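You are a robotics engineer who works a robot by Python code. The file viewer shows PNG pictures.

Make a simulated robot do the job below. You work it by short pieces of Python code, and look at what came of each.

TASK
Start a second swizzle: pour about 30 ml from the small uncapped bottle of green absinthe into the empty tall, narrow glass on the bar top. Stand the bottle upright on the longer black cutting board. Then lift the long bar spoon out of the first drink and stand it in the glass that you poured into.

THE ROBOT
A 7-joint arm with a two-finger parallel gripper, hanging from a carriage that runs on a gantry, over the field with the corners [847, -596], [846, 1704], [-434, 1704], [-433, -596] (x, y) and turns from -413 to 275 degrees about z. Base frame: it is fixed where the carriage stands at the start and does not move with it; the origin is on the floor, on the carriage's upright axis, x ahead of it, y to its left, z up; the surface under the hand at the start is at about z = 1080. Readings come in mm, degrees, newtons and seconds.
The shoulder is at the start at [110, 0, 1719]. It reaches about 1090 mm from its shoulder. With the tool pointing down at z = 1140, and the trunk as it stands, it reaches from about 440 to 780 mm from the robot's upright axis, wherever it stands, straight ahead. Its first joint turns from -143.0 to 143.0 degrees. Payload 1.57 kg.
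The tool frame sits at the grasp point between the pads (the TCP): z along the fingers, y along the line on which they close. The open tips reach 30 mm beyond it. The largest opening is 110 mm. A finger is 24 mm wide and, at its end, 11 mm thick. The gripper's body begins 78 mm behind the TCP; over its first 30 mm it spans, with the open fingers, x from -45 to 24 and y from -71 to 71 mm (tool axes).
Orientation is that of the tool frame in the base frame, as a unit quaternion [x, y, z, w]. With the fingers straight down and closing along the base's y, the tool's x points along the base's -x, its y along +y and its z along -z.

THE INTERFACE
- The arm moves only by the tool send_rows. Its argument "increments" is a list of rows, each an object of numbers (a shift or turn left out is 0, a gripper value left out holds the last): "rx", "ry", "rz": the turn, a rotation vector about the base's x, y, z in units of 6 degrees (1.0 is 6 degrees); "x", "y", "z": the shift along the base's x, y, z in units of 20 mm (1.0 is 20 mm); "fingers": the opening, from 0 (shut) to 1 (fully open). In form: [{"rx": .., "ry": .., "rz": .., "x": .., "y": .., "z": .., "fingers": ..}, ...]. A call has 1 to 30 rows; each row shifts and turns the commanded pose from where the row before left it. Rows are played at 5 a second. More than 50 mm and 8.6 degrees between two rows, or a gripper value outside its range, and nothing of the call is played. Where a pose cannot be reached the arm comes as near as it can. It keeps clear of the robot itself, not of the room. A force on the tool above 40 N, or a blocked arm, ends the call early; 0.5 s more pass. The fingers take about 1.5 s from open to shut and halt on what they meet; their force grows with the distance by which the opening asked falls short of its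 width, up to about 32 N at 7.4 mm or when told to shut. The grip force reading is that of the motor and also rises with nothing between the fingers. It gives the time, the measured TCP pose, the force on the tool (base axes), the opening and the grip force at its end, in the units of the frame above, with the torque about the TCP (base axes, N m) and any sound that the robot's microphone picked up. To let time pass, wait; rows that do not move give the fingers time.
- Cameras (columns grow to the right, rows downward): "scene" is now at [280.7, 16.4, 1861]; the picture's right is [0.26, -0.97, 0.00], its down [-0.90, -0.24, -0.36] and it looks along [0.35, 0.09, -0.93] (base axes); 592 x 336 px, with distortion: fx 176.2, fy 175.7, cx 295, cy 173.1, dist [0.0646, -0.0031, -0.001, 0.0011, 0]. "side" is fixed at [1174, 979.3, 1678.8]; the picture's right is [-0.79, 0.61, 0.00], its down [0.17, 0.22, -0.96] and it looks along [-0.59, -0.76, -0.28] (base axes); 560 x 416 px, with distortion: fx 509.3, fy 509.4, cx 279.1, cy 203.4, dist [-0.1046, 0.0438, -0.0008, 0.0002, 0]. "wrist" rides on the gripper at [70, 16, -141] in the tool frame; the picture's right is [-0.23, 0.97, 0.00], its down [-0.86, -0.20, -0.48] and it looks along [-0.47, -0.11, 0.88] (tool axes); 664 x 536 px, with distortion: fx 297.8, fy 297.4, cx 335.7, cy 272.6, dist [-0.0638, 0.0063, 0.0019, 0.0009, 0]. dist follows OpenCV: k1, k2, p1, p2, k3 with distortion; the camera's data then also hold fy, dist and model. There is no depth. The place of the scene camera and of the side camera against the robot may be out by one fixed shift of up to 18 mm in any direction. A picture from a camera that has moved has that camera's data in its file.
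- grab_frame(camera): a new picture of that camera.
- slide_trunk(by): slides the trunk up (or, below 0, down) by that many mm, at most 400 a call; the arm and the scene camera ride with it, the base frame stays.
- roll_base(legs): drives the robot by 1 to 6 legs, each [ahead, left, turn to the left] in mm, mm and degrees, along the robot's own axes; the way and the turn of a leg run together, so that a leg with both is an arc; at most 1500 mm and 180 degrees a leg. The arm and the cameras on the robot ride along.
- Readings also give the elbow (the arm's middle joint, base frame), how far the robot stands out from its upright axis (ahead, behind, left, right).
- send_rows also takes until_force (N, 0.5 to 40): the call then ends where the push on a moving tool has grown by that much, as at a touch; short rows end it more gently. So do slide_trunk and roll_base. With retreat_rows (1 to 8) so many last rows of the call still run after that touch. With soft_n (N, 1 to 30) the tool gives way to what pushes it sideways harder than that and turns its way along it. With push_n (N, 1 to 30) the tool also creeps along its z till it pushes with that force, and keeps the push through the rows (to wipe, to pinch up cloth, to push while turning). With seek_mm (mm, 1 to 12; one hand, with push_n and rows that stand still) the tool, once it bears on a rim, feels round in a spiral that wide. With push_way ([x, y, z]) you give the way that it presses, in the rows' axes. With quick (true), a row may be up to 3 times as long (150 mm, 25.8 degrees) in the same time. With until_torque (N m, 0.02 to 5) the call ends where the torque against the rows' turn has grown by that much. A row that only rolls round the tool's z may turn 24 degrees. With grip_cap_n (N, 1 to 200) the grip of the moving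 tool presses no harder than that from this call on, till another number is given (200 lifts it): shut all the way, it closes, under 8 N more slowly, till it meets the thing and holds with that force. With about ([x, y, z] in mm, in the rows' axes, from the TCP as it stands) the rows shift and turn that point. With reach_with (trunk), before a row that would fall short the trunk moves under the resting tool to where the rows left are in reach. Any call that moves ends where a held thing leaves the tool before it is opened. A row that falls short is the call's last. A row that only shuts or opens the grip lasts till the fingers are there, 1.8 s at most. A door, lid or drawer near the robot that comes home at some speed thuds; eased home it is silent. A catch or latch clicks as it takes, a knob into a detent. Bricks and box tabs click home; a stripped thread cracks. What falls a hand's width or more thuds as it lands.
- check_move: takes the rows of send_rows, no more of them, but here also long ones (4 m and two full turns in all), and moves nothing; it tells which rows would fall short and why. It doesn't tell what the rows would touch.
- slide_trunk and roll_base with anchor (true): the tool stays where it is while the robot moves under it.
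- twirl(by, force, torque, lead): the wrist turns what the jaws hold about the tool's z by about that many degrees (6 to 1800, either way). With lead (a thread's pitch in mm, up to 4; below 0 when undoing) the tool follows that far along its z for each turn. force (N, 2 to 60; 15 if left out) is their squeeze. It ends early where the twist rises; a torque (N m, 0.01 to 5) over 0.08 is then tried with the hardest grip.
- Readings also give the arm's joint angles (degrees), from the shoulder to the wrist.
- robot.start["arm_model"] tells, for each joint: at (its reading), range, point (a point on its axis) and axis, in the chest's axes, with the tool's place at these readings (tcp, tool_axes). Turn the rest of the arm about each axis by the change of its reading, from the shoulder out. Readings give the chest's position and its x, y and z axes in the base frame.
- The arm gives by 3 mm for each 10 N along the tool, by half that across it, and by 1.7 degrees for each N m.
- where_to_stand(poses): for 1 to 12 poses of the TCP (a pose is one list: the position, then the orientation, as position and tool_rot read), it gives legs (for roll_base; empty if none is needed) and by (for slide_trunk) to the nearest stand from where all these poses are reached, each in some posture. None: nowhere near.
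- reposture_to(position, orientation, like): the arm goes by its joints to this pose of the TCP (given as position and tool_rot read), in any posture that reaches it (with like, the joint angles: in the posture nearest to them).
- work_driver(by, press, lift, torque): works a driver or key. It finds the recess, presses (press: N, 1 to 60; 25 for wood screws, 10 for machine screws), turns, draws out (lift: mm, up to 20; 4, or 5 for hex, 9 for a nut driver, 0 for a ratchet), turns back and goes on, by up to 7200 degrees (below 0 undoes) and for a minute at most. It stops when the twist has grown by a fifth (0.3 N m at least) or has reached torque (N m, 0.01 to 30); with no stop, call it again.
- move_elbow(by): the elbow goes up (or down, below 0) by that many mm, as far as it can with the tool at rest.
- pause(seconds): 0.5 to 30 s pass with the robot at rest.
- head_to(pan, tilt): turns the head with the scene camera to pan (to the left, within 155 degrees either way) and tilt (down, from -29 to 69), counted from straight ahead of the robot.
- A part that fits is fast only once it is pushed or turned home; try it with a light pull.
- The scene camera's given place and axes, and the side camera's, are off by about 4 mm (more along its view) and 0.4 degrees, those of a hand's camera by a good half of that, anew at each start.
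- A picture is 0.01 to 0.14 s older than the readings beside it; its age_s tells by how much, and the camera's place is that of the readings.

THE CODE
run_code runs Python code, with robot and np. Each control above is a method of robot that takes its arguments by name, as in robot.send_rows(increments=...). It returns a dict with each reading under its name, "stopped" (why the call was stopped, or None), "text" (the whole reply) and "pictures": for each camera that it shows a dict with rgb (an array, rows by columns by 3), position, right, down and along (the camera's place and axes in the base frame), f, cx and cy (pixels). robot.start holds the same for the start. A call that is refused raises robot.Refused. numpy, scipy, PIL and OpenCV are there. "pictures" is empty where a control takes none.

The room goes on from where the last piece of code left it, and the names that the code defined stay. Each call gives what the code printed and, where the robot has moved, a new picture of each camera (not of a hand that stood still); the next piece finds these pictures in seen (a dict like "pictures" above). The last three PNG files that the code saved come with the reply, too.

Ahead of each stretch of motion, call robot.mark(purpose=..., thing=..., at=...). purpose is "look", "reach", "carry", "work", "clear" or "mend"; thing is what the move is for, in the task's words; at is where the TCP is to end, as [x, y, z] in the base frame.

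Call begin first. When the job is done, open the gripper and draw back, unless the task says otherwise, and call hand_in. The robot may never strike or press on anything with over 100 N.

Request:
begin()

```text
The code runs in /workdir/runs/start0.
time: 0.0
position: [748.5, -242.6, 1446.2]
tool_rot: [0.0, 1.0, -0.001, 0.001]
ft_force: [-0.3, 0.8, -0.4]
ft_torque: [-0.01, 0.01, 0.02]
finger_gap: 109.9
gripper_force: 0.1
joint angles: [26.6, 36.5, -3.8, 0.9, 2.7, -37.6, -18.4]
elbow: [541.7, -173.2, 1696.0]
trunk travel left (down, up): [-572.0, 23.0]
robot x, y, heading: [-1.9, -1.9, -0.0]
stands out: [812.0, 140.0, 110.0, 313.0]
chest position: [-0.7, 1.0, 1633.1]
chest axes: [[1.0, 0.0, 0.0], [0.0, 1.0, 0.0], [0.0, 0.0, 1.0]]
head pan, tilt: [15.1, 68.8]
at 0 s; pictures: scene, wrist, side
```

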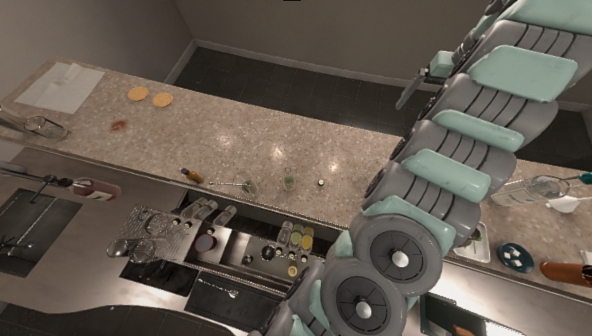

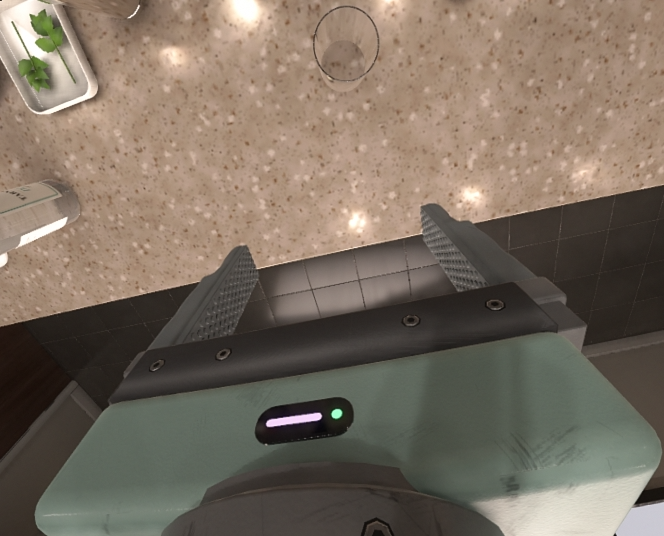

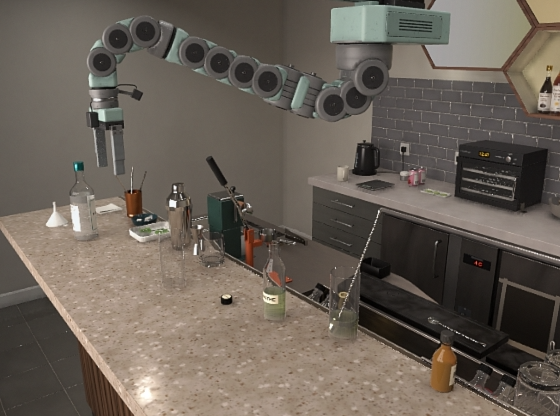

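```python
from PIL import Image
import cv2, json
print(robot.start.keys())
print(robot.start["arm_model"])
P=robot.start["pictures"]
for k,v in P.items():
    print(k,{a:(b if a!='rgb' else b.shape) for a,b in v.items()})
def up(rgb,box=None,s=3,name='a.png',gain=1):
    im=Image.fromarray(np.clip(rgb.astype(float)*gain,0,255).astype(np.uint8))
    if box: im=im.crop(box)
    im=im.resize((int(im.width*s),int(im.height*s)),Image.BICUBIC); im.save(name)
up(P['scene']['rgb'],s=3,name='a.png')
up(P['side']['rgb'],s=3,name='b.png')
```

```text
dict_keys(['stopped', 'text', 'time', 'position', 'tool_rot', 'ft_force', 'ft_torque', 'finger_gap', 'gripper_force', 'joint angles', 'elbow', 'trunk travel left (down, up)', 'robot x, y, heading', 'stands out', 'chest position', 'chest axes', 'head pan, tilt', 'pictures', 'arm_model'])
{'at': [26.58, 36.55, -3.75, 0.85, 2.74, -37.63, -18.4], 'range': [[-141.0, 141.0], [-24.0, 37.0], [-36.0, 36.0], [-17.0, 37.0], [-164.0, 164.0], [-39.0, 39.0], [-172.0, 172.0]], 'point': [[110.0, 0.0, 85.0], [200.4, -45.3, -71.3], [312.0, -96.3, -27.5], [543.0, -173.8, 64.8], [599.9, -192.8, 90.1], [749.1, -242.5, 44.9], [749.0, -242.5, -15.1]], 'axis': [[0.0, 0.0, -1.0], [-1.3424, -2.6829, 0.0], [0.6014, -0.3009, -1.8836], [-1.3343, -3.7668, 0.1758], [0.8741, -0.2915, 0.3887], [-0.9489, -2.846, -0.0004], [-0.0005, 0.0003, -1.0]], 'slides': [False, False, False, False, False, False, False], 'tcp': [748.9, -242.4, -188.1], 'tool_axes': [[-1.0, 0.0007, 0.0005], [0.0007, 1.0, 0.0003], [-0.0005, 0.0003, -1.0]]}
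scene {'position': array([ 280.7,   16.4, 1861. ]), 'right': array([ 0.2606, -0.9654,  0.    ]), 'down': array([-0.8998, -0.2429, -0.3624]), 'along': array([ 0.3498,  0.0944, -0.932 ]), 'f': 176.2, 'cx': 295.0, 'cy': 173.1, 'fy': 175.7, 'dist': array([ 0.0646, -0.0031, -0.001 ,  0.0011,  0.    ]), 'model': 'radial', 'age_s': 0.019, 'rgb': (336, 592, 3)}
wrist {'position': array([ 678.3, -227.7, 1586.6]), 'right': array([2.274e-01, 9.738e-01, 1.000e-04]), 'down': array([ 0.8558, -0.1999,  0.477 ]), 'along': array([ 0.4646, -0.1084, -0.8788]), 'f': 297.8, 'cx': 335.7, 'cy': 272.6, 'fy': 297.4, 'dist': array([-0.0638,  0.0063,  0.0019,  0.0009,  0.    ]), 'model': 'radial', 'age_s': 0.024, 'rgb': (536, 664, 3)}
side {'position': array([1174. ,  979.3, 1678.8]), 'right': array([-0.7899,  0.6132,  0.    ]), 'down': array([ 0.1694,  0.2183, -0.9611]), 'along': array([-0.5893, -0.7592, -0.2763]), 'f': 509.3, 'cx': 279.1, 'cy': 203.4, 'fy': 509.4, 'dist': array([-0.1046,  0.0438, -0.0008,  0.0002,  0.    ]), 'model': 'radial', 'age_s': 0.075, 'rgb': (416, 560, 3)}
at 0 s; pictures: a.png, b.png
```

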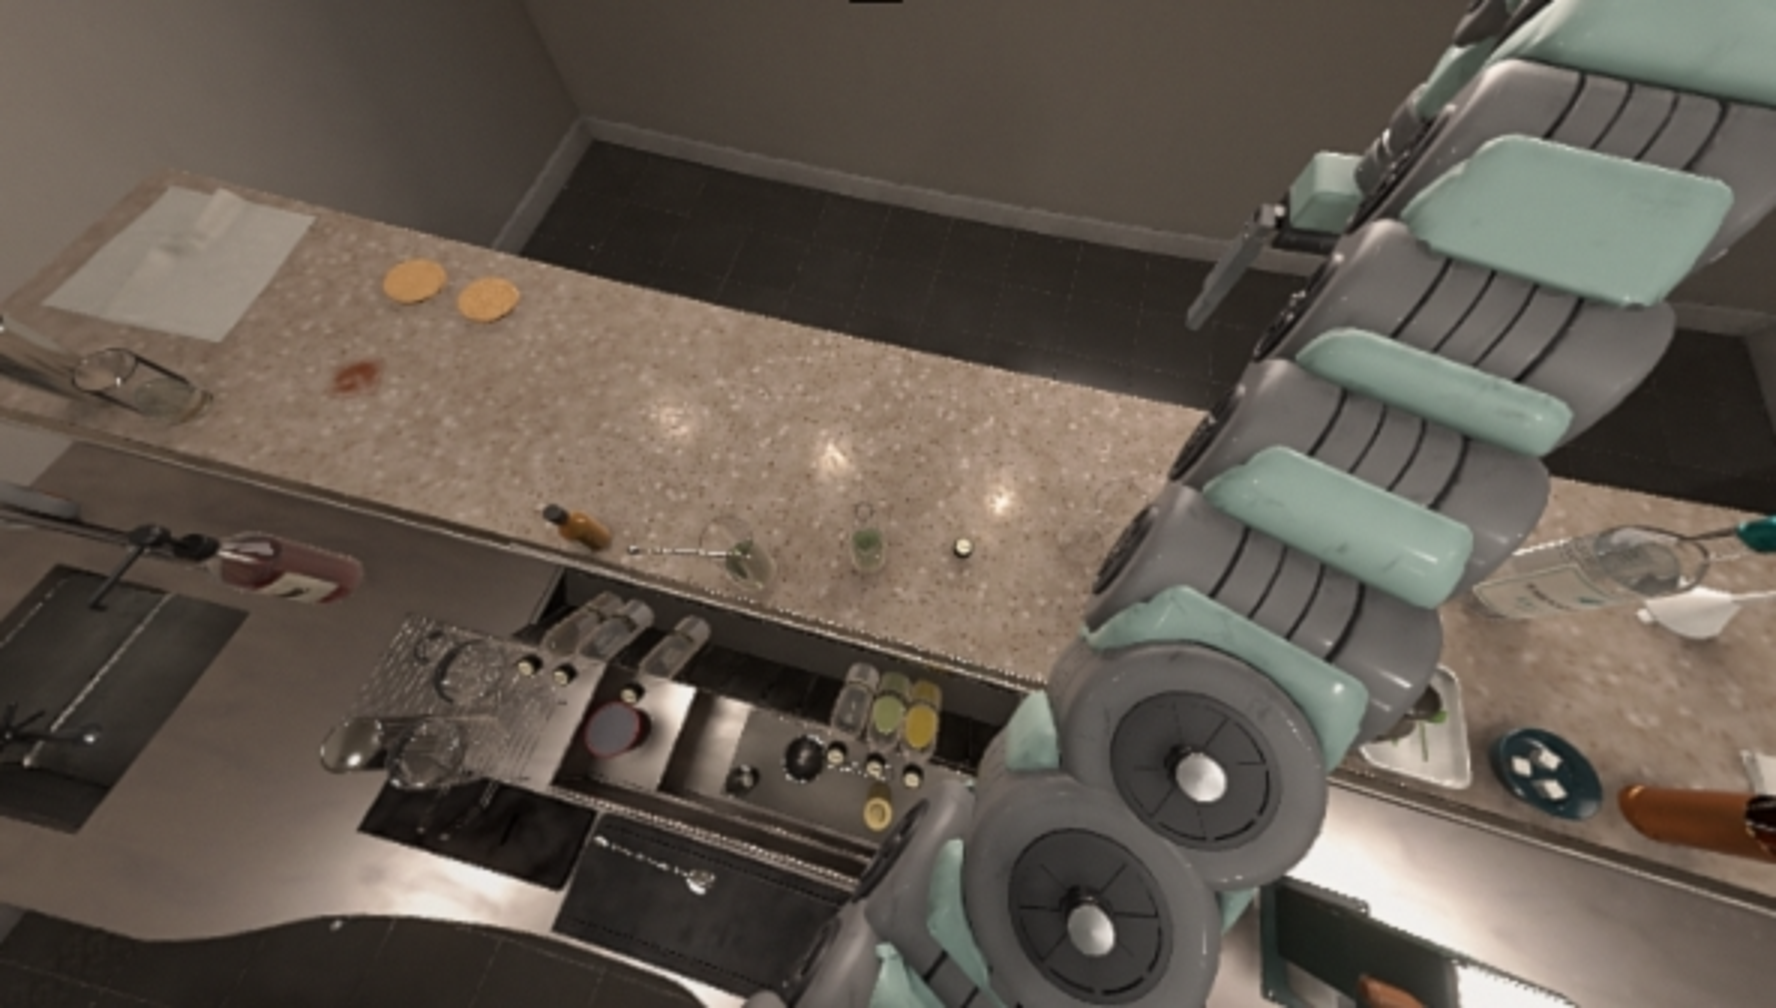

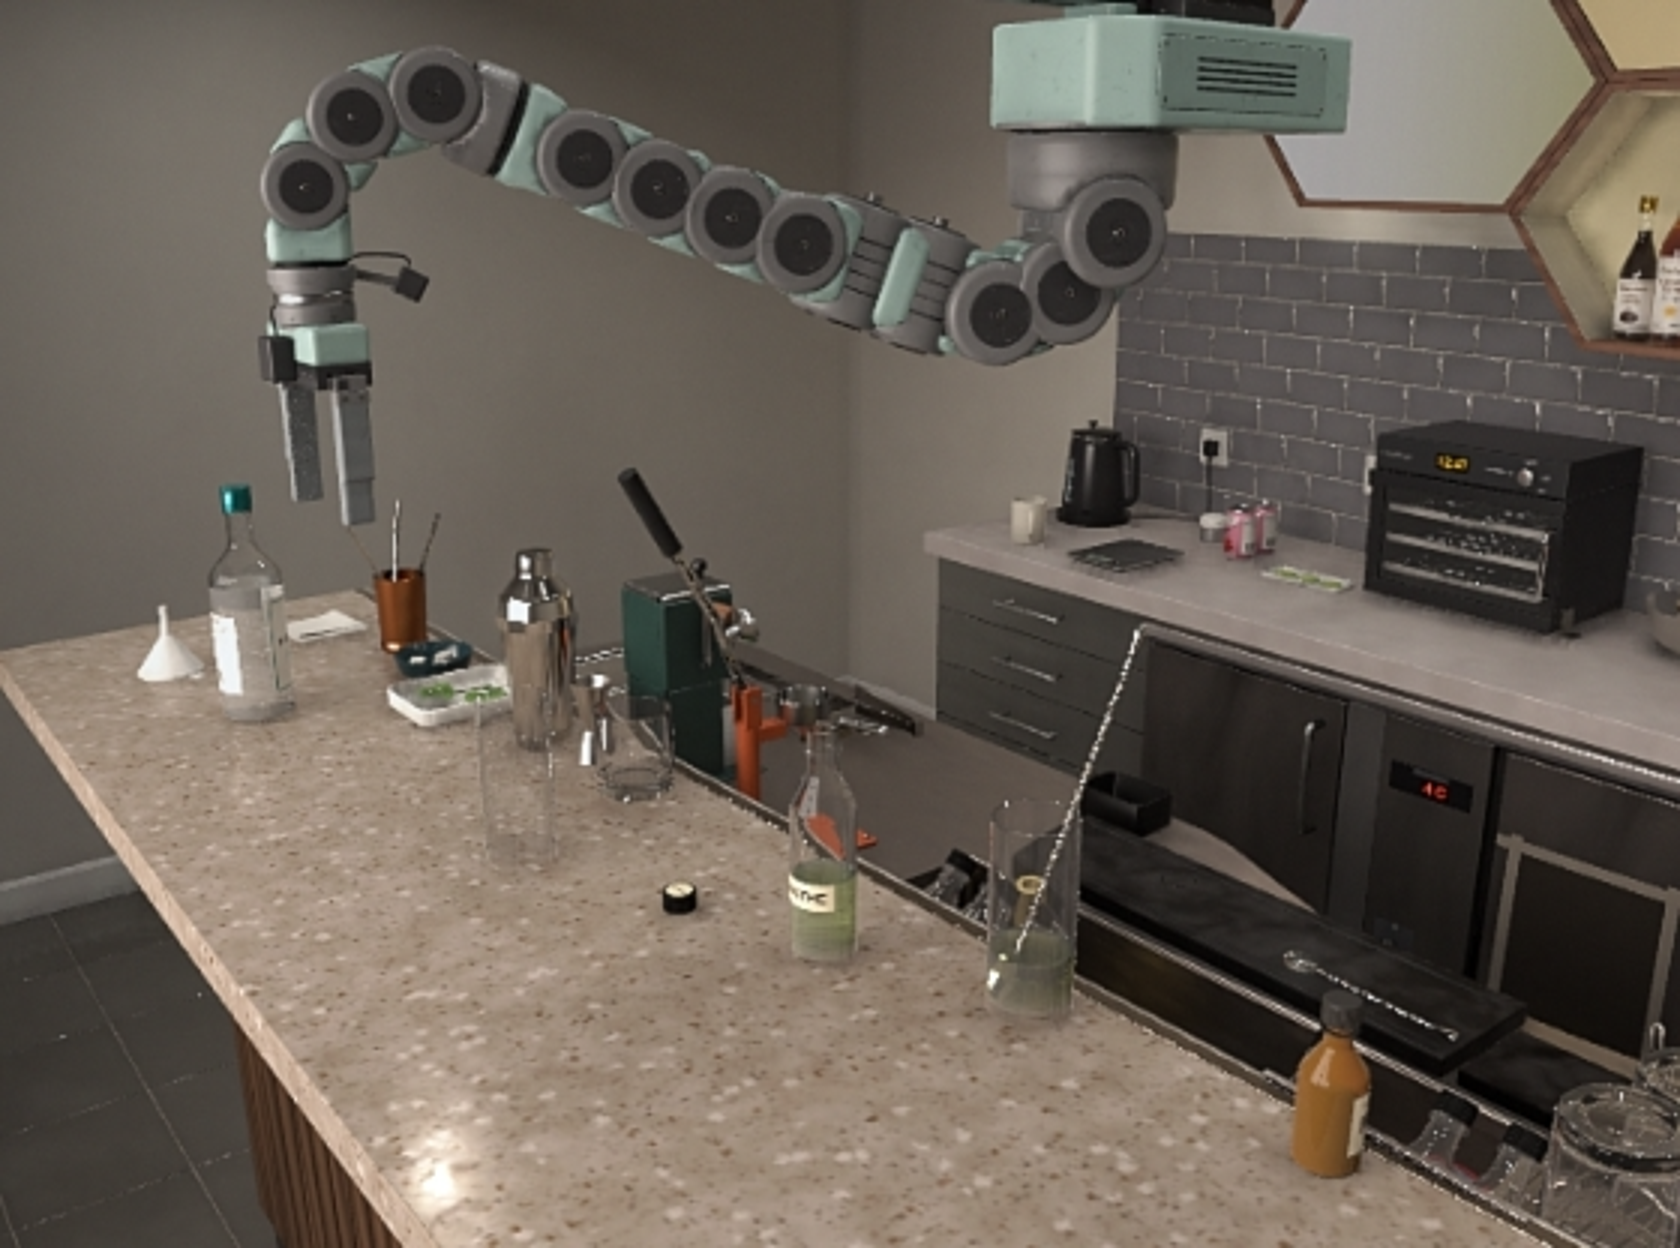

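```python
from scipy.spatial.transform import Rotation as Rot
def Kd(c): return np.array([[c['f'],0,c['cx']],[0,c.get('fy',c['f']),c['cy']],[0,0,1.]]), np.array(c['dist'],float)
def ray(c,u,v):
    K,d=Kd(c)
    p=cv2.undistortPointsIter(np.array([[[u,v]]],float),K,d,None,None,(cv2.TERM_CRITERIA_COUNT|cv2.TERM_CRITERIA_EPS,100,1e-9))[0,0]
    r=p[0]*c['right']+p[1]*c['down']+c['along']
    return np.array(c['position'],float), r/np.linalg.norm(r)
def onz(c,u,v,z):
    o,r=ray(c,u,v); return o+r*(z-o[2])/r[2]
def proj(c,X):
    X=np.atleast_2d(np.array(X,float))-c['position']
    Xc=np.stack([X@c['right'],X@c['down'],X@c['along']],1)
    K,d=Kd(c)
    return cv2.projectPoints(Xc,np.zeros(3),np.zeros(3),K,d)[0][:,0]
def tri(*obs):
    A=np.zeros((3,3));b=np.zeros(3);R=[]
    for c,u,v in obs:
        o,r=ray(c,u,v);M=np.eye(3)-np.outer(r,r);A+=M;b+=M@o;R.append((o,M))
    X=np.linalg.solve(A,b)
    return X.round(1),[round(float(np.linalg.norm(M@(X-o))),1) for o,M in R]
def avg(cam,n=8):
    fs=[robot.grab_frame(camera=cam) for _ in range(n)]
    fs=[f['pictures'][cam] for f in fs]
    c=dict(fs[-1]); c['rgb']=np.mean([f['rgb'].astype(float) for f in fs],0); return c
def zoom(c,box,s=8,name='a.png',gain=1,gamma=1,pts=None,step=10):
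    rgb=c['rgb'].astype(float)
    rgb=255*(np.clip(rgb*gain,0,255)/255)**gamma
    x0,y0,x1,y1=box
    im=cv2.resize(rgb[y0:y1,x0:x1].astype(np.float32),None,fx=s,fy=s,interpolation=cv2.INTER_CUBIC)
    im=np.ascontiguousarray(np.clip(im,0,255).astype(np.uint8))
    for x in range((x0+step-1)//step*step,x1,step):
        X=int((x-x0+.5)*s); cv2.line(im,(X,0),(X,8),(255,255,0),1); cv2.putText(im,str(x),(X-12,20),0,.38,(255,255,0),1)
    for y in range((y0+step-1)//step*step,y1,step):
        Y=int((y-y0+.5)*s); cv2.line(im,(0,Y),(8,Y),(255,255,0),1); cv2.putText(im,str(y),(10,Y+4),0,.38,(255,255,0),1)
    if pts is not None:
        for u,v in pts: cv2.circle(im,(int((u-x0+.5)*s),int((v-y0+.5)*s)),1,(255,0,0),-1)
    Image.fromarray(im).save(name)
S0=avg('scene');D0=avg('side');W0=avg('wrist')
zoom(D0,(240,195,400,350),7,'a.png')
zoom(D0,(140,170,250,315),8,'b.png')
zoom(S0,(180,150,390,230),7,'c.png')
```

```text
at 0 s; pictures: a.png, b.png, c.png
```

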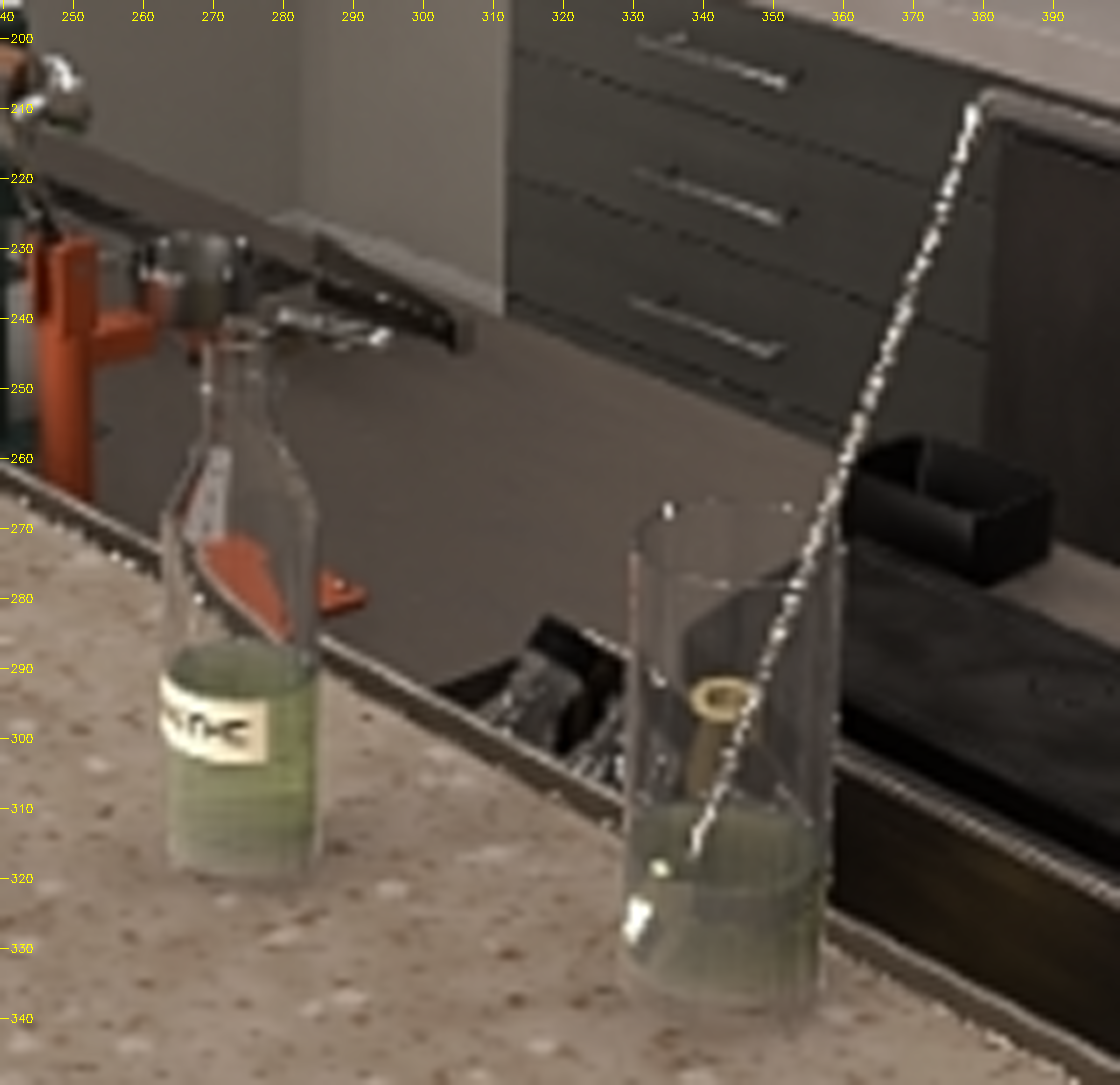

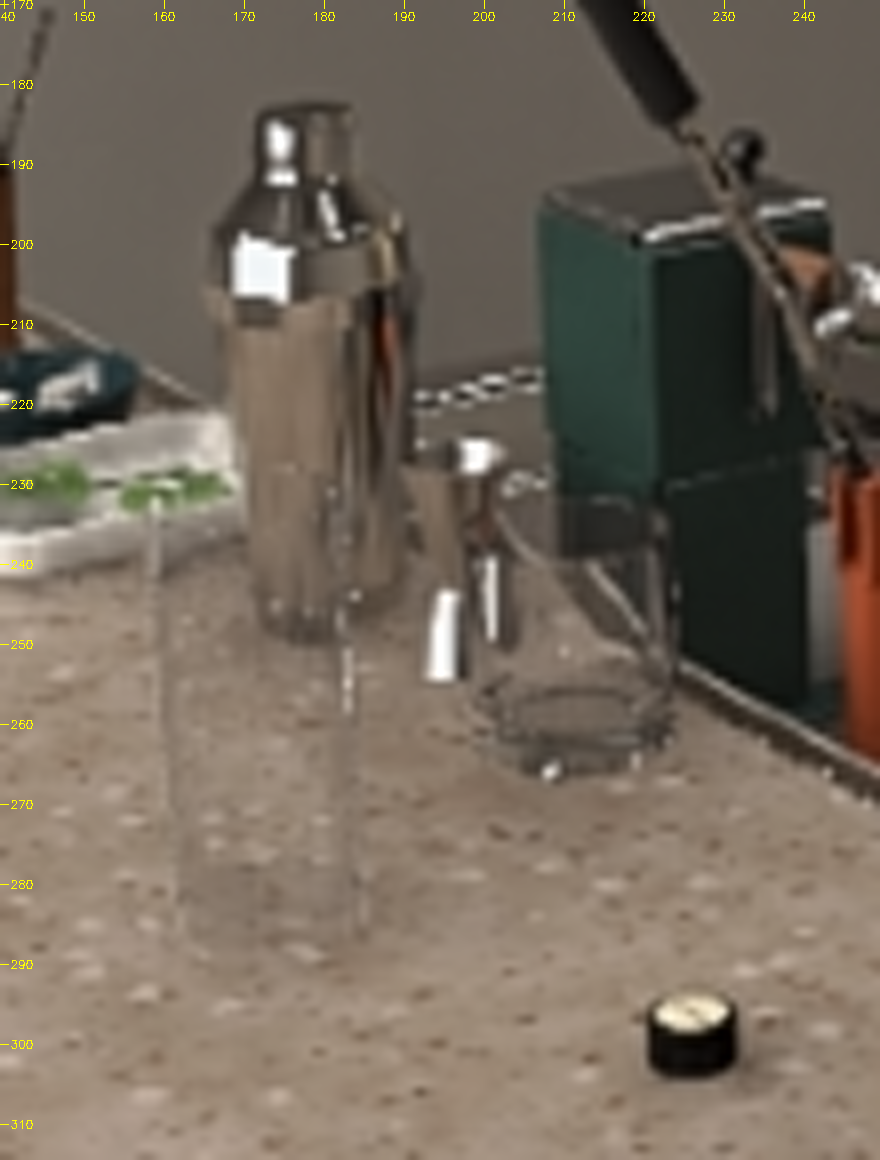

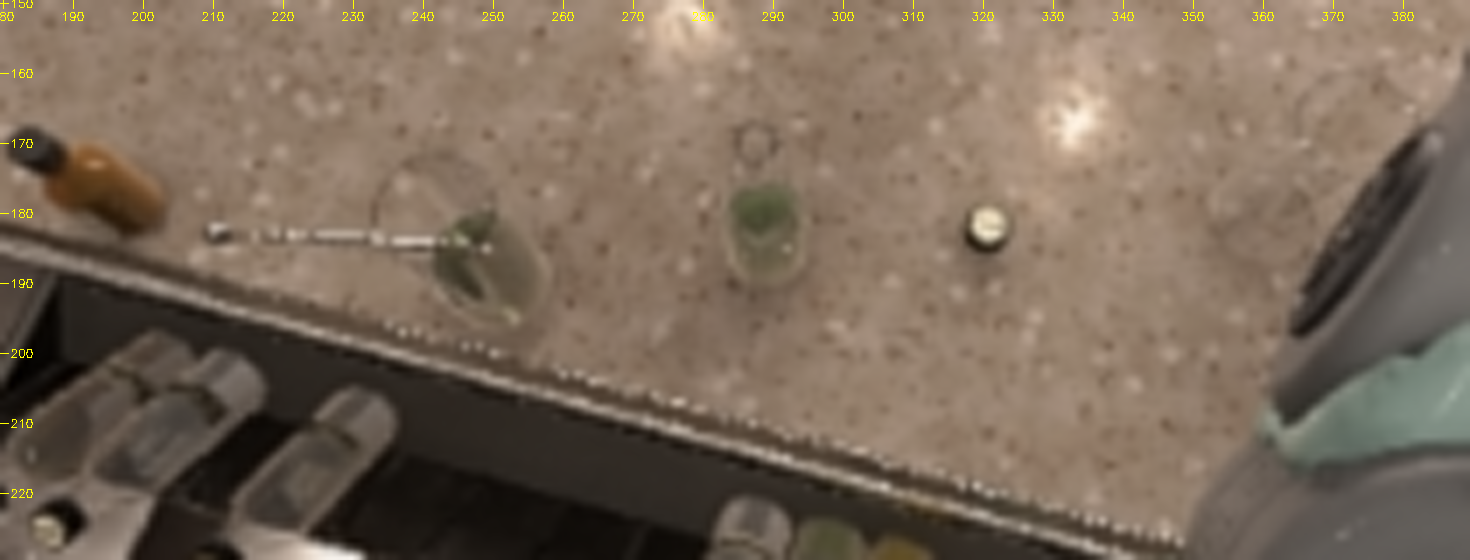

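```python
print('cap',tri((D0,226,296),(S0,320.7,181.7)))
print('mouth',tri((D0,273.5,242),(S0,287.5,170)))
print('spoontop',tri((D0,378.5,210.5),(S0,210.5,182.7)))
print('drink rim',tri((D0,344.7,272),(S0,241.5,180)))
print('orange cap',tri((D0,447,334),(S0,184,170)))
print('glass rim',tri((D0,170.5,231),(W0,346,43.5)), tri((S0,373,168),(W0,346,43.5)))
print('bottle base',onz(D0,274.5,316,1080),onz(S0,289,185,1080))
print('drink base',onz(D0,343,335,1080),onz(S0,251,190,1080))
print('glass base',onz(D0,173.5,286,1080),onz(S0,359.5,181,1080),onz(W0,343,72,1080))
zoom(S0,(100,190,350,336),6,'a.png',gamma=.65)
zoom(D0,(330,250,560,416),6,'b.png',gamma=.65)
zoom(W0,(290,0,400,110),8,'c.png')
```

```text
cap (array([ 559.1,  -31.3, 1095.1]), [1.4, 1.4])
mouth (array([ 508.7,  104.4, 1270.1]), [2.0, 2.0])
spoontop (array([ 373.8,  294.8, 1366.9]), [1.3, 1.3])
drink rim (array([ 438.3,  265.5, 1232.5]), [1.4, 1.4])
orange cap (array([ 427.4,  519.8, 1191.4]), [1.9, 1.9])
glass rim (array([ 619.5, -204. , 1236.3]), [1.3, 1.3]) (array([ 616.7, -203.2, 1228.2]), [0.3, 0.3])
bottle base [ 508.567882    103.91435294 1080.        ] [ 509.30489314  106.88632401 1080.        ]
drink base [ 440.8215015   269.34922058 1080.        ] [ 441.19856845  267.91759213 1080.        ]
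glass base [ 626.02883196 -197.4161897  1080.        ] [ 613.52632955 -203.07684301 1080.        ] [ 625.18958291 -204.56294821 1080.        ]
at 0 s; pictures: a.png, b.png, c.png
```

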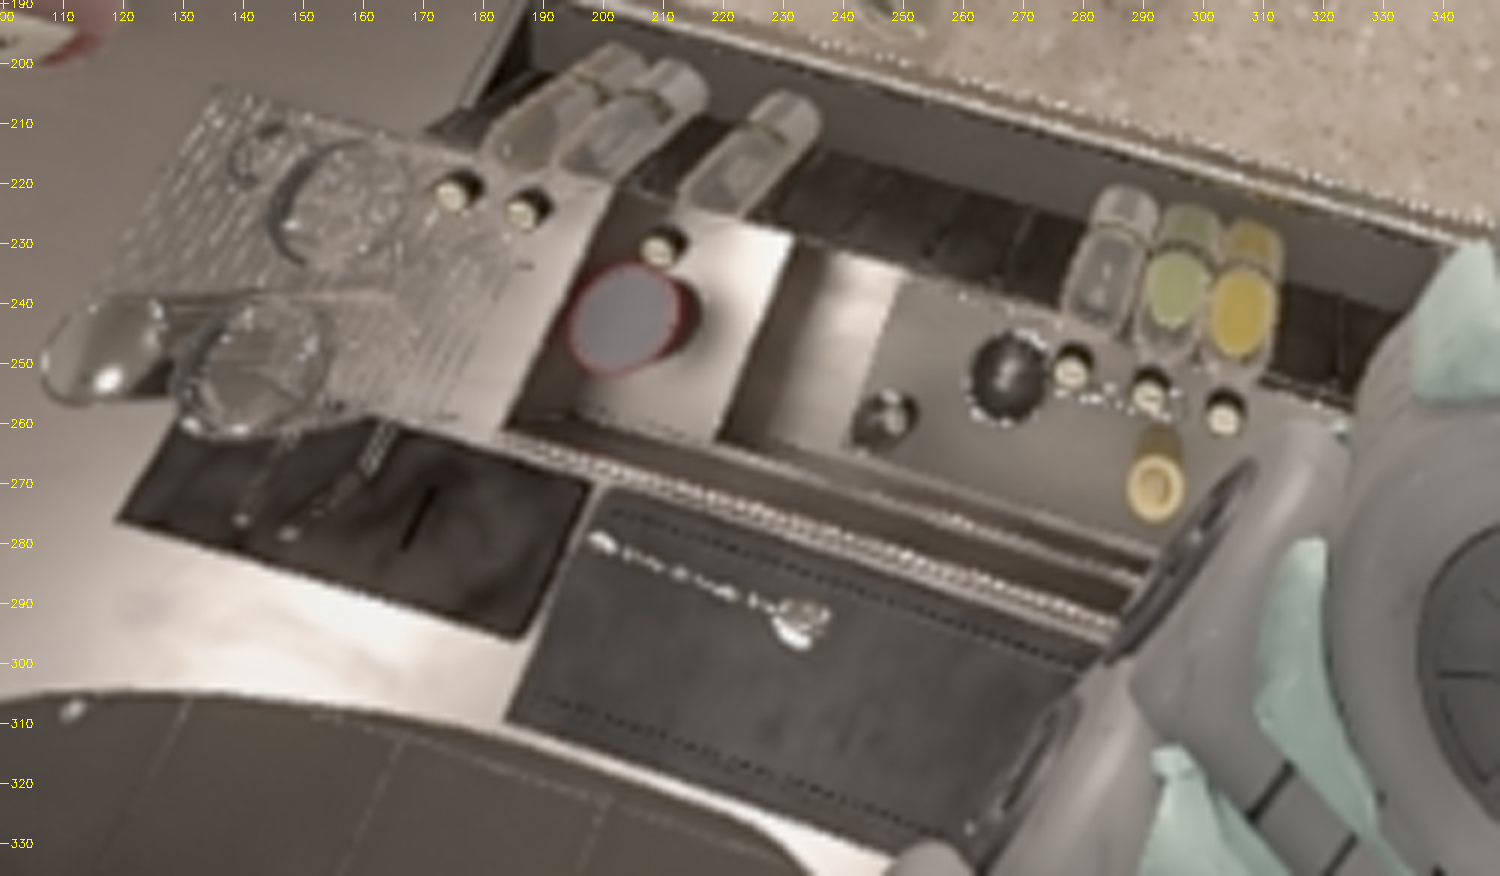

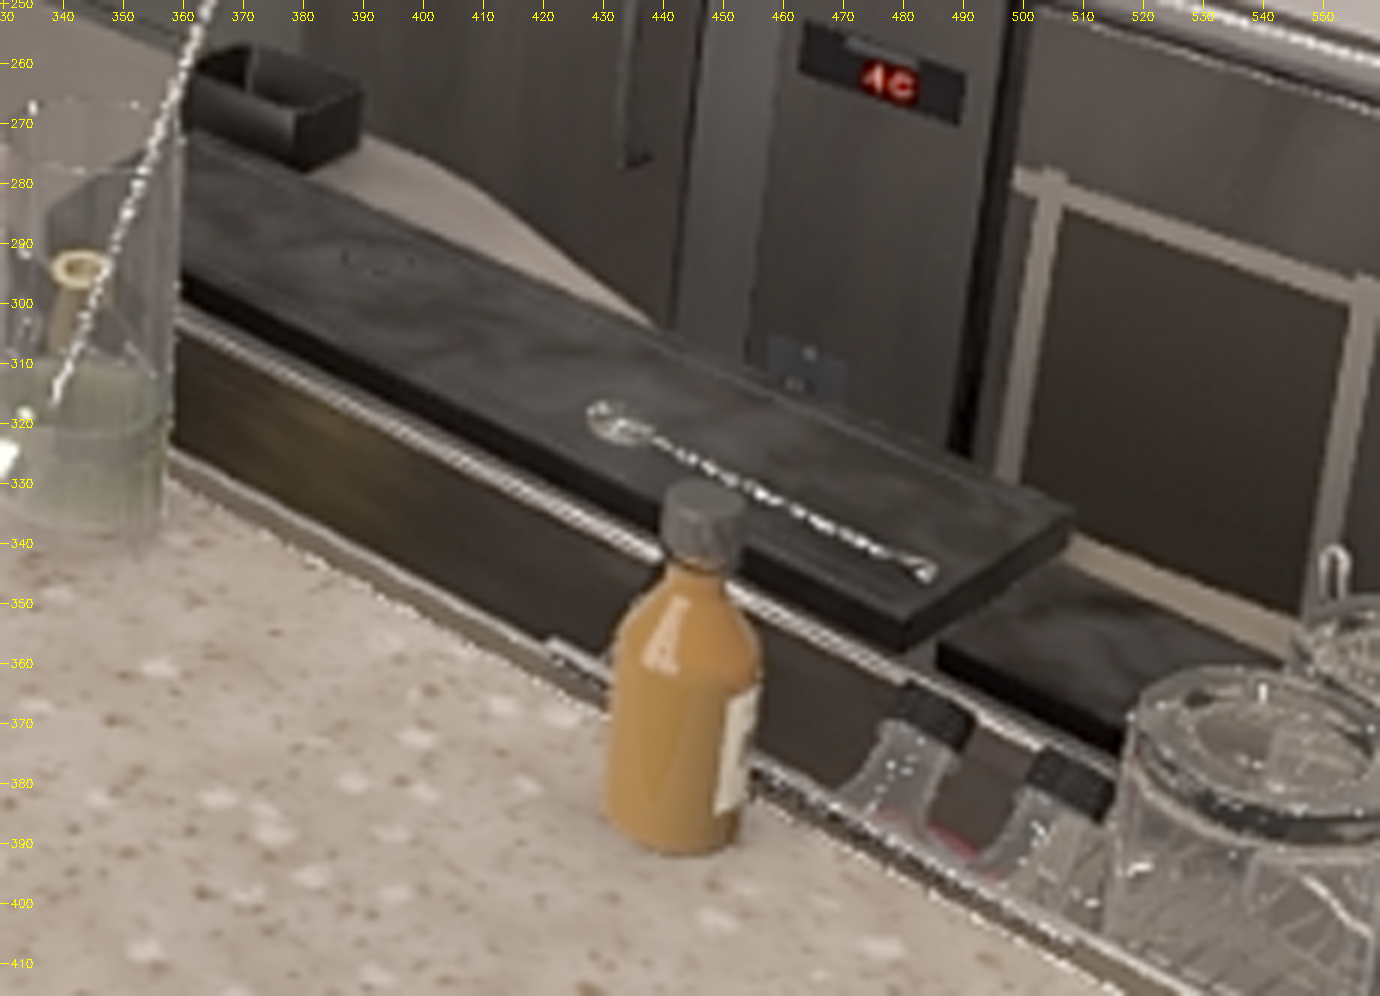

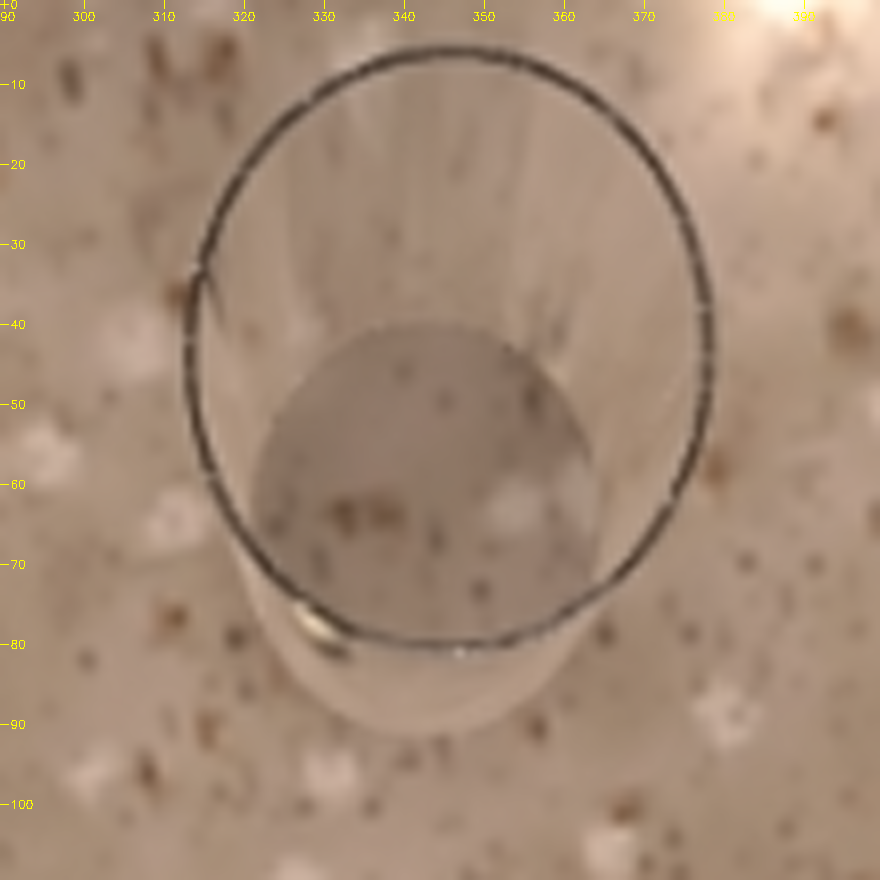

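```python
print('c1',tri((D0,480,354),(S0,200.5,270.5)))
print('c2',tri((D0,508.5,335),(S0,184,309.5)))
print('spoon bowl',tri((D0,432.5,320),(S0,233,293)))
print('spoon end',tri((D0,484,345),(S0,200,279.7)))
print('short c1',tri((D0,486,357),(S0,198,270)))
for z in (900,920):
    print(z,'far corners',onz(D0,337,285,z),onz(D0,360,272,z),'short',onz(S0,119,276.5,z),onz(S0,186,296,z))
print('yellow thing',tri((D0,343,294.5),(S0,292,270.5)))
print('caps',tri((D0,486,368),(S0,187,224.5)),tri((D0,486,368),(S0,209.5,231)),tri((D0,322,288),(S0,303.5,259)))
# glass rim in wrist
for z in (1228,1232,1236):
    pts=np.array([onz(W0,u,v,z) for u,v in [(346,5.8),(378,42),(346,80.3),(313.2,44)]]); print(z,pts.mean(0),np.linalg.norm(pts[0]-pts[2]),np.linalg.norm(pts[1]-pts[3]))
for z in (1085,1090,1095):
    pts=np.array([onz(W0,u,v,z) for u,v in [(342.5,39.8),(364.7,64),(320.7,64)]]); print(z,pts,np.linalg.norm(pts[1]-pts[2]))
print(onz(W0,342,91.5,1080))
for n,(u,v) in dict(shaker=(180,246),jigger=(198,252),rocks=(211.5,261),tray=(150,235),bigbottle=(86,235)).items(): print(n,onz(D0,u,v,1080).round())
print('bar edge',onz(S0,250,200.5,1080),onz(S0,330,221.5,1080),onz(S0,330,226,1080), onz(S0,300,115,1080))
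```

```text
c1 (array([ 59.4, 398.8, 939.3]), [1.7, 1.7])
c2 (array([-83.4, 398.5, 940.7]), [4.0, 4.0])
spoon bowl (array([ 21.4, 220.7, 951.2]), [0.2, 0.2])
spoon end (array([ 25.9, 385.1, 945.3]), [5.6, 5.6])
short c1 (array([ 56.5, 413.4, 935.5]), [3.3, 3.3])
900 far corners [  -4.69893562 -202.75234753  900.        ] [-153.02703613 -231.5450187   900.        ] short [-50.85429317 749.76084257 900.        ] [-51.75730902 428.14486504 900.        ]
920 far corners [  25.57068265 -172.39661184  920.        ] [-118.948273   -200.44987184  920.        ] short [-43.95409977 734.49839007 920.        ] [-44.83832236 419.57577315 920.        ]
yellow thing (array([ 1.697e+02, -4.000e-01,  9.940e+02]), [0.4, 0.4])
caps (array([ 228.4,  505. , 1024.2]), [2.1, 2.1]) (array([200.4, 452.7, 975.6]), [39.9, 39.9]) (array([ 225.6,  -35.2, 1019. ]), [0.6, 0.6])
1228 [ 616.84102241 -203.17641769 1228.        ] 64.08600084986928 64.48314262863633
1232 [ 617.52656594 -203.44996573 1232.        ] 63.37115421462238 63.763866079516035
1236 [ 618.21210947 -203.72351378 1236.        ] 62.6563075793757 63.044589530395704
1085 [[ 586.90538439 -196.87862357 1085.        ]
 [ 622.80510223 -172.49421657 1085.        ]
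 [ 608.60232942 -233.50931035 1085.        ]] 62.64631213585904
1090 [[ 587.81641525 -197.1858542  1090.        ]
 [ 623.35828103 -173.04451346 1090.        ]
 [ 609.29708291 -233.45140255 1090.        ]] 62.02184730196892
1095 [[ 588.7274461  -197.49308482 1095.        ]
 [ 623.91145984 -173.59481034 1095.        ]
 [ 609.99183641 -233.39349475 1095.        ]] 61.39738246807877
[ 649.70124904 -211.52731584 1080.        ]
shaker [ 469. -464. 1080.]
jigger [ 448. -380. 1080.]
rocks [ 452. -289. 1080.]
tray [ 503. -626. 1080.]
bigbottle [ 686. -765. 1080.]
bar edge [ 394.35192912  255.1729877  1080.        ] [ 398.06977396 -106.55415229 1080.        ] [ 379.98954897 -109.93437532 1080.        ] [ 907.22236837  157.60457632 1080.        ]
at 0 s; pictures: none, as the robot has not moved
```

```python
from scipy.optimize import least_squares
def Rx(a): a=np.radians(a);c,s=np.cos(a),np.sin(a);return np.array([[1,0,0],[0,c,-s],[0,s,c]])
def Ry(a): a=np.radians(a);c,s=np.cos(a),np.sin(a);return np.array([[c,0,s],[0,1,0],[-s,0,c]])
def Rz(a): a=np.radians(a);c,s=np.cos(a),np.sin(a);return np.array([[c,-s,0],[s,c,0],[0,0,1]])
AM=robot.start['arm_model']; RNG=np.array(AM['range'])
def fk(q,chest=(0,0,0),hd=0):
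    R=Rz(hd);p=np.array(chest,float)+R@np.array([110,0,0.]);pts=[p.copy()]
    R=R@Rz(-q[0]);L=65.13
    def go(l):
        nonlocal p
        p=p-R[:,2]*l;pts.append(p.copy())
    M=Ry(-q[1])
    for i in range(3): R=R@M;go(L)
    M=Rx(-q[2])
    for i in range(2): R=R@M;go(L)
    M=Ry(-q[3])
    for i in range(4): R=R@M;go(L)
    R=R@Rz(-q[4]);go(59.5)
    M=Ry(-q[5])
    for i in range(3): R=R@M;go(L if i<2 else 60)
    R=R@Rz(-q[6]);go(173)
    return p,R@np.diag([-1,1,-1]),np.array(pts)
p,R,pts=fk(AM['at']);print(p,R.round(3),pts.round(1))
def toolR(head,pitch,roll=0):
    # camera on top at roll 0
    return Rz(head)@Ry(pitch)@np.array([[0,0,1],[0,-1,0],[1,0,0.]])@Rz(roll)
MID=RNG.mean(1);HALF=(RNG[:,1]-RNG[:,0])/2
def ik(p,R,q0,chest=(0,0,1633),hd=0,w=.02):
    def f(q):
        pp,RR,_=fk(q,chest,hd)
        return np.r_[(pp-p),300*Rot.from_matrix(RR@R.T).as_rotvec(),2*((q-MID)/HALF)**4,w*(q-q0)*[1,3,2,4,1,3,1]]
    r=least_squares(f,np.clip(q0,RNG[:,0]+.01,RNG[:,1]-.01),bounds=(RNG[:,0],RNG[:,1]),max_nfev=60)
    return r.x,np.linalg.norm(r.fun[:6])
np.set_printoptions(suppress=True,precision=2,linewidth=160)
q0=np.array(AM['at'])
for bx in (0,150):
  for h in (90,110,125,150,180):
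    q,e=ik(np.array([508,104,1180]),toolR(h,30),q0,(bx,0,1633));print(bx,h,q.round(),round(e,1))
```

```text
[ 749.16196149 -242.56892906 -187.96388141] [[-1.     0.001 -0.   ]
 [ 0.001  1.     0.   ]
 [ 0.     0.    -1.   ]] [[ 110.     0.     0. ]
 [ 144.7  -17.4  -52.3]
 [ 200.4  -45.2  -71.3]
 [ 255.3  -72.7  -49.4]
 [ 311.9  -96.3  -27.5]
 [ 370.1 -115.9   -5.8]
 [ 428.  -135.3   16.8]
 [ 485.6 -154.6   40.4]
 [ 542.8 -173.8   64.8]
 [ 599.8 -192.8   90.1]
 [ 651.8 -210.1  113.2]
 [ 711.5 -230.1   96.6]
 [ 749.2 -242.6   45. ]
 [ 749.2 -242.6  -15. ]
 [ 749.2 -242.6 -188. ]]
0 90 [-19.  34.  36. -17.  23. -27.  25.] 44.1
0 110 [-20.  36.  34. -17.  12. -28.  24.] 0.2
0 125 [ 53.  31. -29. -11.  49. -30.  39.] 0.1
0 150 [ 13.  30.  -7.  -9.  27. -36.  25.] 0.0
0 180 [ -7.  30.  -1.  -7.   9. -39.   9.] 23.0
150 90 [-17.  28.  36. -17.  25. -31.   9.] 118.5
150 110 [ 69.  31. -36. -17.  62. -27.  23.] 77.5
150 125 [ 59.  33. -36. -17.  61. -28.  20.] 51.9
150 150 [ 44.  35. -36. -17.  56. -30.  15.] 15.0
150 180 [ 28.  35. -33. -15.  39. -32.  12.] 0.2
at 0 s; pictures: none, as the robot has not moved
```

```python
rng=np.random.default_rng(0)
def marg(q): return float(np.max(np.abs((q-MID)/HALF)))
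def ikall(p,R,chest,hd=0,n=8):
    out=[]
    for i in range(n):
        s=MID+HALF*rng.uniform(-.8,.8,7); s[0]=-np.degrees(np.arctan2(p[1]-chest[1],p[0]-chest[0]-110))*.8
        q,e=ik(np.array(p,float),R,s,chest,hd,w=0)
        if e<2 and not any(np.abs(q-o).max()<8 for o in out): out.append(q)
    return sorted(out,key=marg)
import time
t=time.time()
for bx in (0,):
  for h in (45,70,90,110,125,140,155):
    print(bx,h,[(q.round().astype(int).tolist(),round(marg(q),2)) for q in ikall([508,104,1180],toolR(h,30),(bx,0,1633))])
print(time.time()-t)
```

```text
0 45 [([23, -5, 21, 36, -104, 20, -33], 0.95), ([24, -6, 13, 36, 69, -25, 141], 0.96)]
0 70 [([15, 0, 23, 30, -78, 26, -60], 0.73), ([16, 0, 22, 30, 101, -27, 120], 0.73)]
0 90 [([2, 4, 25, 24, -68, 32, -77], 0.82), ([3, 4, 25, 24, 111, -32, 103], 0.83)]
0 110 [([59, 35, -36, -16, 75, -27, 30], 0.99), ([-13, 8, 28, 17, -69, 39, -95], 1.0), ([-13, 8, 27, 17, 110, -39, 85], 1.0), ([-20, 36, 34, -17, 11, -28, 24], 1.0)]
0 125 [([55, 30, -30, -10, 48, -30, 41], 0.82), ([-23, 33, 27, -13, 17, -33, 21], 0.85)]
0 140 [([-9, 32, 12, -12, 21, -34, 20], 0.88), ([-131, -23, 25, 1, -153, -39, 49], 1.0)]
0 155 [([7, 29, -4, -7, 23, -38, 23], 0.97)]
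1.9041988849639893
at 0 s; pictures: none, as the robot has not moved
```

```python
G=np.array([618,-203.5,1232.]);B=np.array([508.5,104.5,1080.])
def pourpose(h,pitch,sgn,gz=1180,tilt=87,p2=None):
    a_t=toolR(0,pitch).T@[0,0,1.]
    p2=pitch if p2 is None else p2
    from scipy.optimize import brentq
    ph=brentq(lambda r:(toolR(h,p2,sgn*r)@a_t)[2]-np.cos(np.radians(tilt)),0,179)
    R=toolR(h,p2,sgn*ph);a=R@a_t
    return G+[0,0,28]-a*(1270-gz+8),R,a
for bx in (0,100,200):
 for h in (110,125,140,155):
  for sgn in (1,-1):
    p,R,a=pourpose(h,30,sgn)
    print(bx,h,sgn,p.round(),round(np.degrees(np.arctan2(a[1],a[0]))),[(q.round().astype(int).tolist(),round(marg(q),2)) for q in ikall(p,R,(bx,0,1650),n=5)])
```

```text
0 110 1 [ 523. -181. 1255.] -13 [([46, 31, -3, -7, 29, -39, 135], 1.0)]
0 110 -1 [ 677. -125. 1255.] -127 []
0 125 1 [ 520. -207. 1255.] 2 []
0 125 -1 [ 654. -113. 1255.] -112 []
0 140 1 [ 524. -232. 1255.] 17 []
0 140 -1 [ 630. -106. 1255.] -97 []
0 155 1 [ 535. -255. 1255.] 32 []
0 155 -1 [ 604. -107. 1255.] -82 []
100 110 1 [ 523. -181. 1255.] -13 [([85, 34, -28, -11, 42, -36, 133], 0.92), ([16, 35, 26, -13, -3, -36, 117], 0.95)]
100 110 -1 [ 677. -125. 1255.] -127 []
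100 125 1 [ 520. -207. 1255.] 2 [([59, 34, -12, -11, 21, -38, 120], 0.96)]
100 125 -1 [ 654. -113. 1255.] -112 []
100 140 1 [ 524. -232. 1255.] 17 []
100 140 -1 [ 630. -106. 1255.] -97 []
100 155 1 [ 535. -255. 1255.] 32 []
100 155 -1 [ 604. -107. 1255.] -82 []
200 110 1 [ 523. -181. 1255.] -13 []
200 110 -1 [ 677. -125. 1255.] -127 [([81, 33, -29, -9, 46, -35, -69], 0.9)]
200 125 1 [ 520. -207. 1255.] 2 []
200 125 -1 [ 654. -113. 1255.] -112 [([71, 34, -27, -10, -141, 36, 102], 0.93), ([5, 35, 24, -13, -2, -37, -94], 0.94)]
200 140 1 [ 524. -232. 1255.] 17 [([80, 36, -29, -13, -157, 37, -71], 0.96), ([78, 36, -28, -13, 22, -37, 108], 0.96)]
200 140 -1 [ 630. -106. 1255.] -97 [([64, 34, -27, -11, 33, -37, -87], 0.95)]
200 155 1 [ 535. -255. 1255.] 32 [([2, 34, 27, -11, -34, -37, 86], 0.95)]
200 155 -1 [ 604. -107. 1255.] -82 [([59, 36, -29, -13, 29, -37, -97], 0.96), ([-13, 36, 29, -13, -24, -37, -109], 0.97)]
at 0 s; pictures: none, as the robot has not moved
```

```python
from scipy.spatial.transform import Slerp
ST=robot.start
def cur(): return np.array(ST['position'],float),Rot.from_quat(ST['tool_rot']).as_matrix()
def rows_of(poses,start=None,fingers=None):
    p,R=start or cur();rows=[]
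    for i,(pp,RR) in enumerate(poses):
        d=(pp-p)/20;r=np.degrees(Rot.from_matrix(RR@R.T).as_rotvec())/6
        row=dict(x=d[0],y=d[1],z=d[2],rx=r[0],ry=r[1],rz=r[2]);row={k:float(v) for k,v in row.items()}
        if fingers is not None: row['fingers']=float(fingers[i] if np.ndim(fingers) else fingers)
        rows.append(row);p,R=pp,RR
    return rows
def ease(n,a=3,b=3):
    v=np.minimum(1,np.minimum((np.arange(n)+1)/(a+1),(n-np.arange(n))/(b+1)));s=np.cumsum(v);return s/s[-1]
def line(p1,R1,n,start=None,a=3,b=3):
    p,R=start or cur();rv=Rot.from_matrix(R1@R.T).as_rotvec()
    return [(p+(np.array(p1)-p)*s,Rot.from_rotvec(rv*s).as_matrix()@R) for s in ease(n,a,b)]
def show(r):
    global ST
    ST=r
    print(r['text'])
for h in (115,125,135):
    p,R,a=pourpose(h,30,-1,1175)
    for b in ((150,-190),(200,-190),(200,-100)):
        print(h,b,p.round(),[(q.round().astype(int).tolist(),round(marg(q),2)) for q in ikall(p,R,(*b,1655),n=6)])
RG=toolR(125,30);PG=B+[0,0,95]
path=line(PG-120*RG[:,2],RG,16)
rows=rows_of(path)
print(robot.check_move(increments=rows+rows_of(line(PG,RG,6,path[-1]),path[-1])))
q=q0.copy()
for p,R in path:
    q,e=ik(p,R,q,w=.1);print(q.round(),round(e,1))
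```

```text
115 (150, -190) [ 672. -116. 1255.] [([63, 36, -36, -13, -111, 30, 113], 1.0)]
115 (200, -190) [ 672. -116. 1255.] []
115 (200, -100) [ 672. -116. 1255.] []
125 (150, -190) [ 656. -108. 1255.] []
125 (200, -190) [ 656. -108. 1255.] []
125 (200, -100) [ 656. -108. 1255.] [([68, 37, -36, -14, -120, 33, 101], 1.0)]
135 (150, -190) [ 639. -103. 1255.] [([54, 34, -32, -10, -128, 33, 111], 0.89), ([56, 33, -32, -10, 51, -34, -67], 0.9)]
135 (200, -190) [ 639. -103. 1255.] []
135 (200, -100) [ 639. -103. 1255.] []
{'stopped': None, 'text': 'every row is in reach', 'every row is in reach': '', 'pictures': {}}
[ 28.  36.  -5.   1.   4. -38. -16.] 0.2
[ 28.  36.  -5.   1.   4. -38. -14.] 0.0
[ 28.  36.  -5.   0.   5. -39. -10.] 0.0
[ 26.  36.  -5.  -1.   7. -39.  -6.] 0.1
[ 24.  36.  -4.  -2.   8. -39.  -2.] 0.2
[ 22.  36.  -2.  -3.   9. -39.   2.] 0.4
[ 20.  36.  -1.  -4.  11. -39.   6.] 0.6
[ 19.  36.  -1.  -5.  13. -39.  10.] 0.5
[ 19.  35.  -0.  -5.  15. -39.  14.] 0.0
[ 18.  35.   0.  -6.  18. -39.  18.] 0.0
[ 18.  35.   0.  -7.  21. -38.  21.] 0.0
[ 18.  34.   1.  -8.  24. -37.  24.] 0.0
[ 18.  34.   1.  -9.  26. -37.  27.] 0.0
[ 18.  33.   1. -10.  29. -36.  28.] 0.0
[ 18.  33.   1. -11.  30. -36.  29.] 0.0
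[ 18.  33.   1. -11.  31. -36.  30.] 0.0
at 0 s; pictures: scene, wrist, side
```

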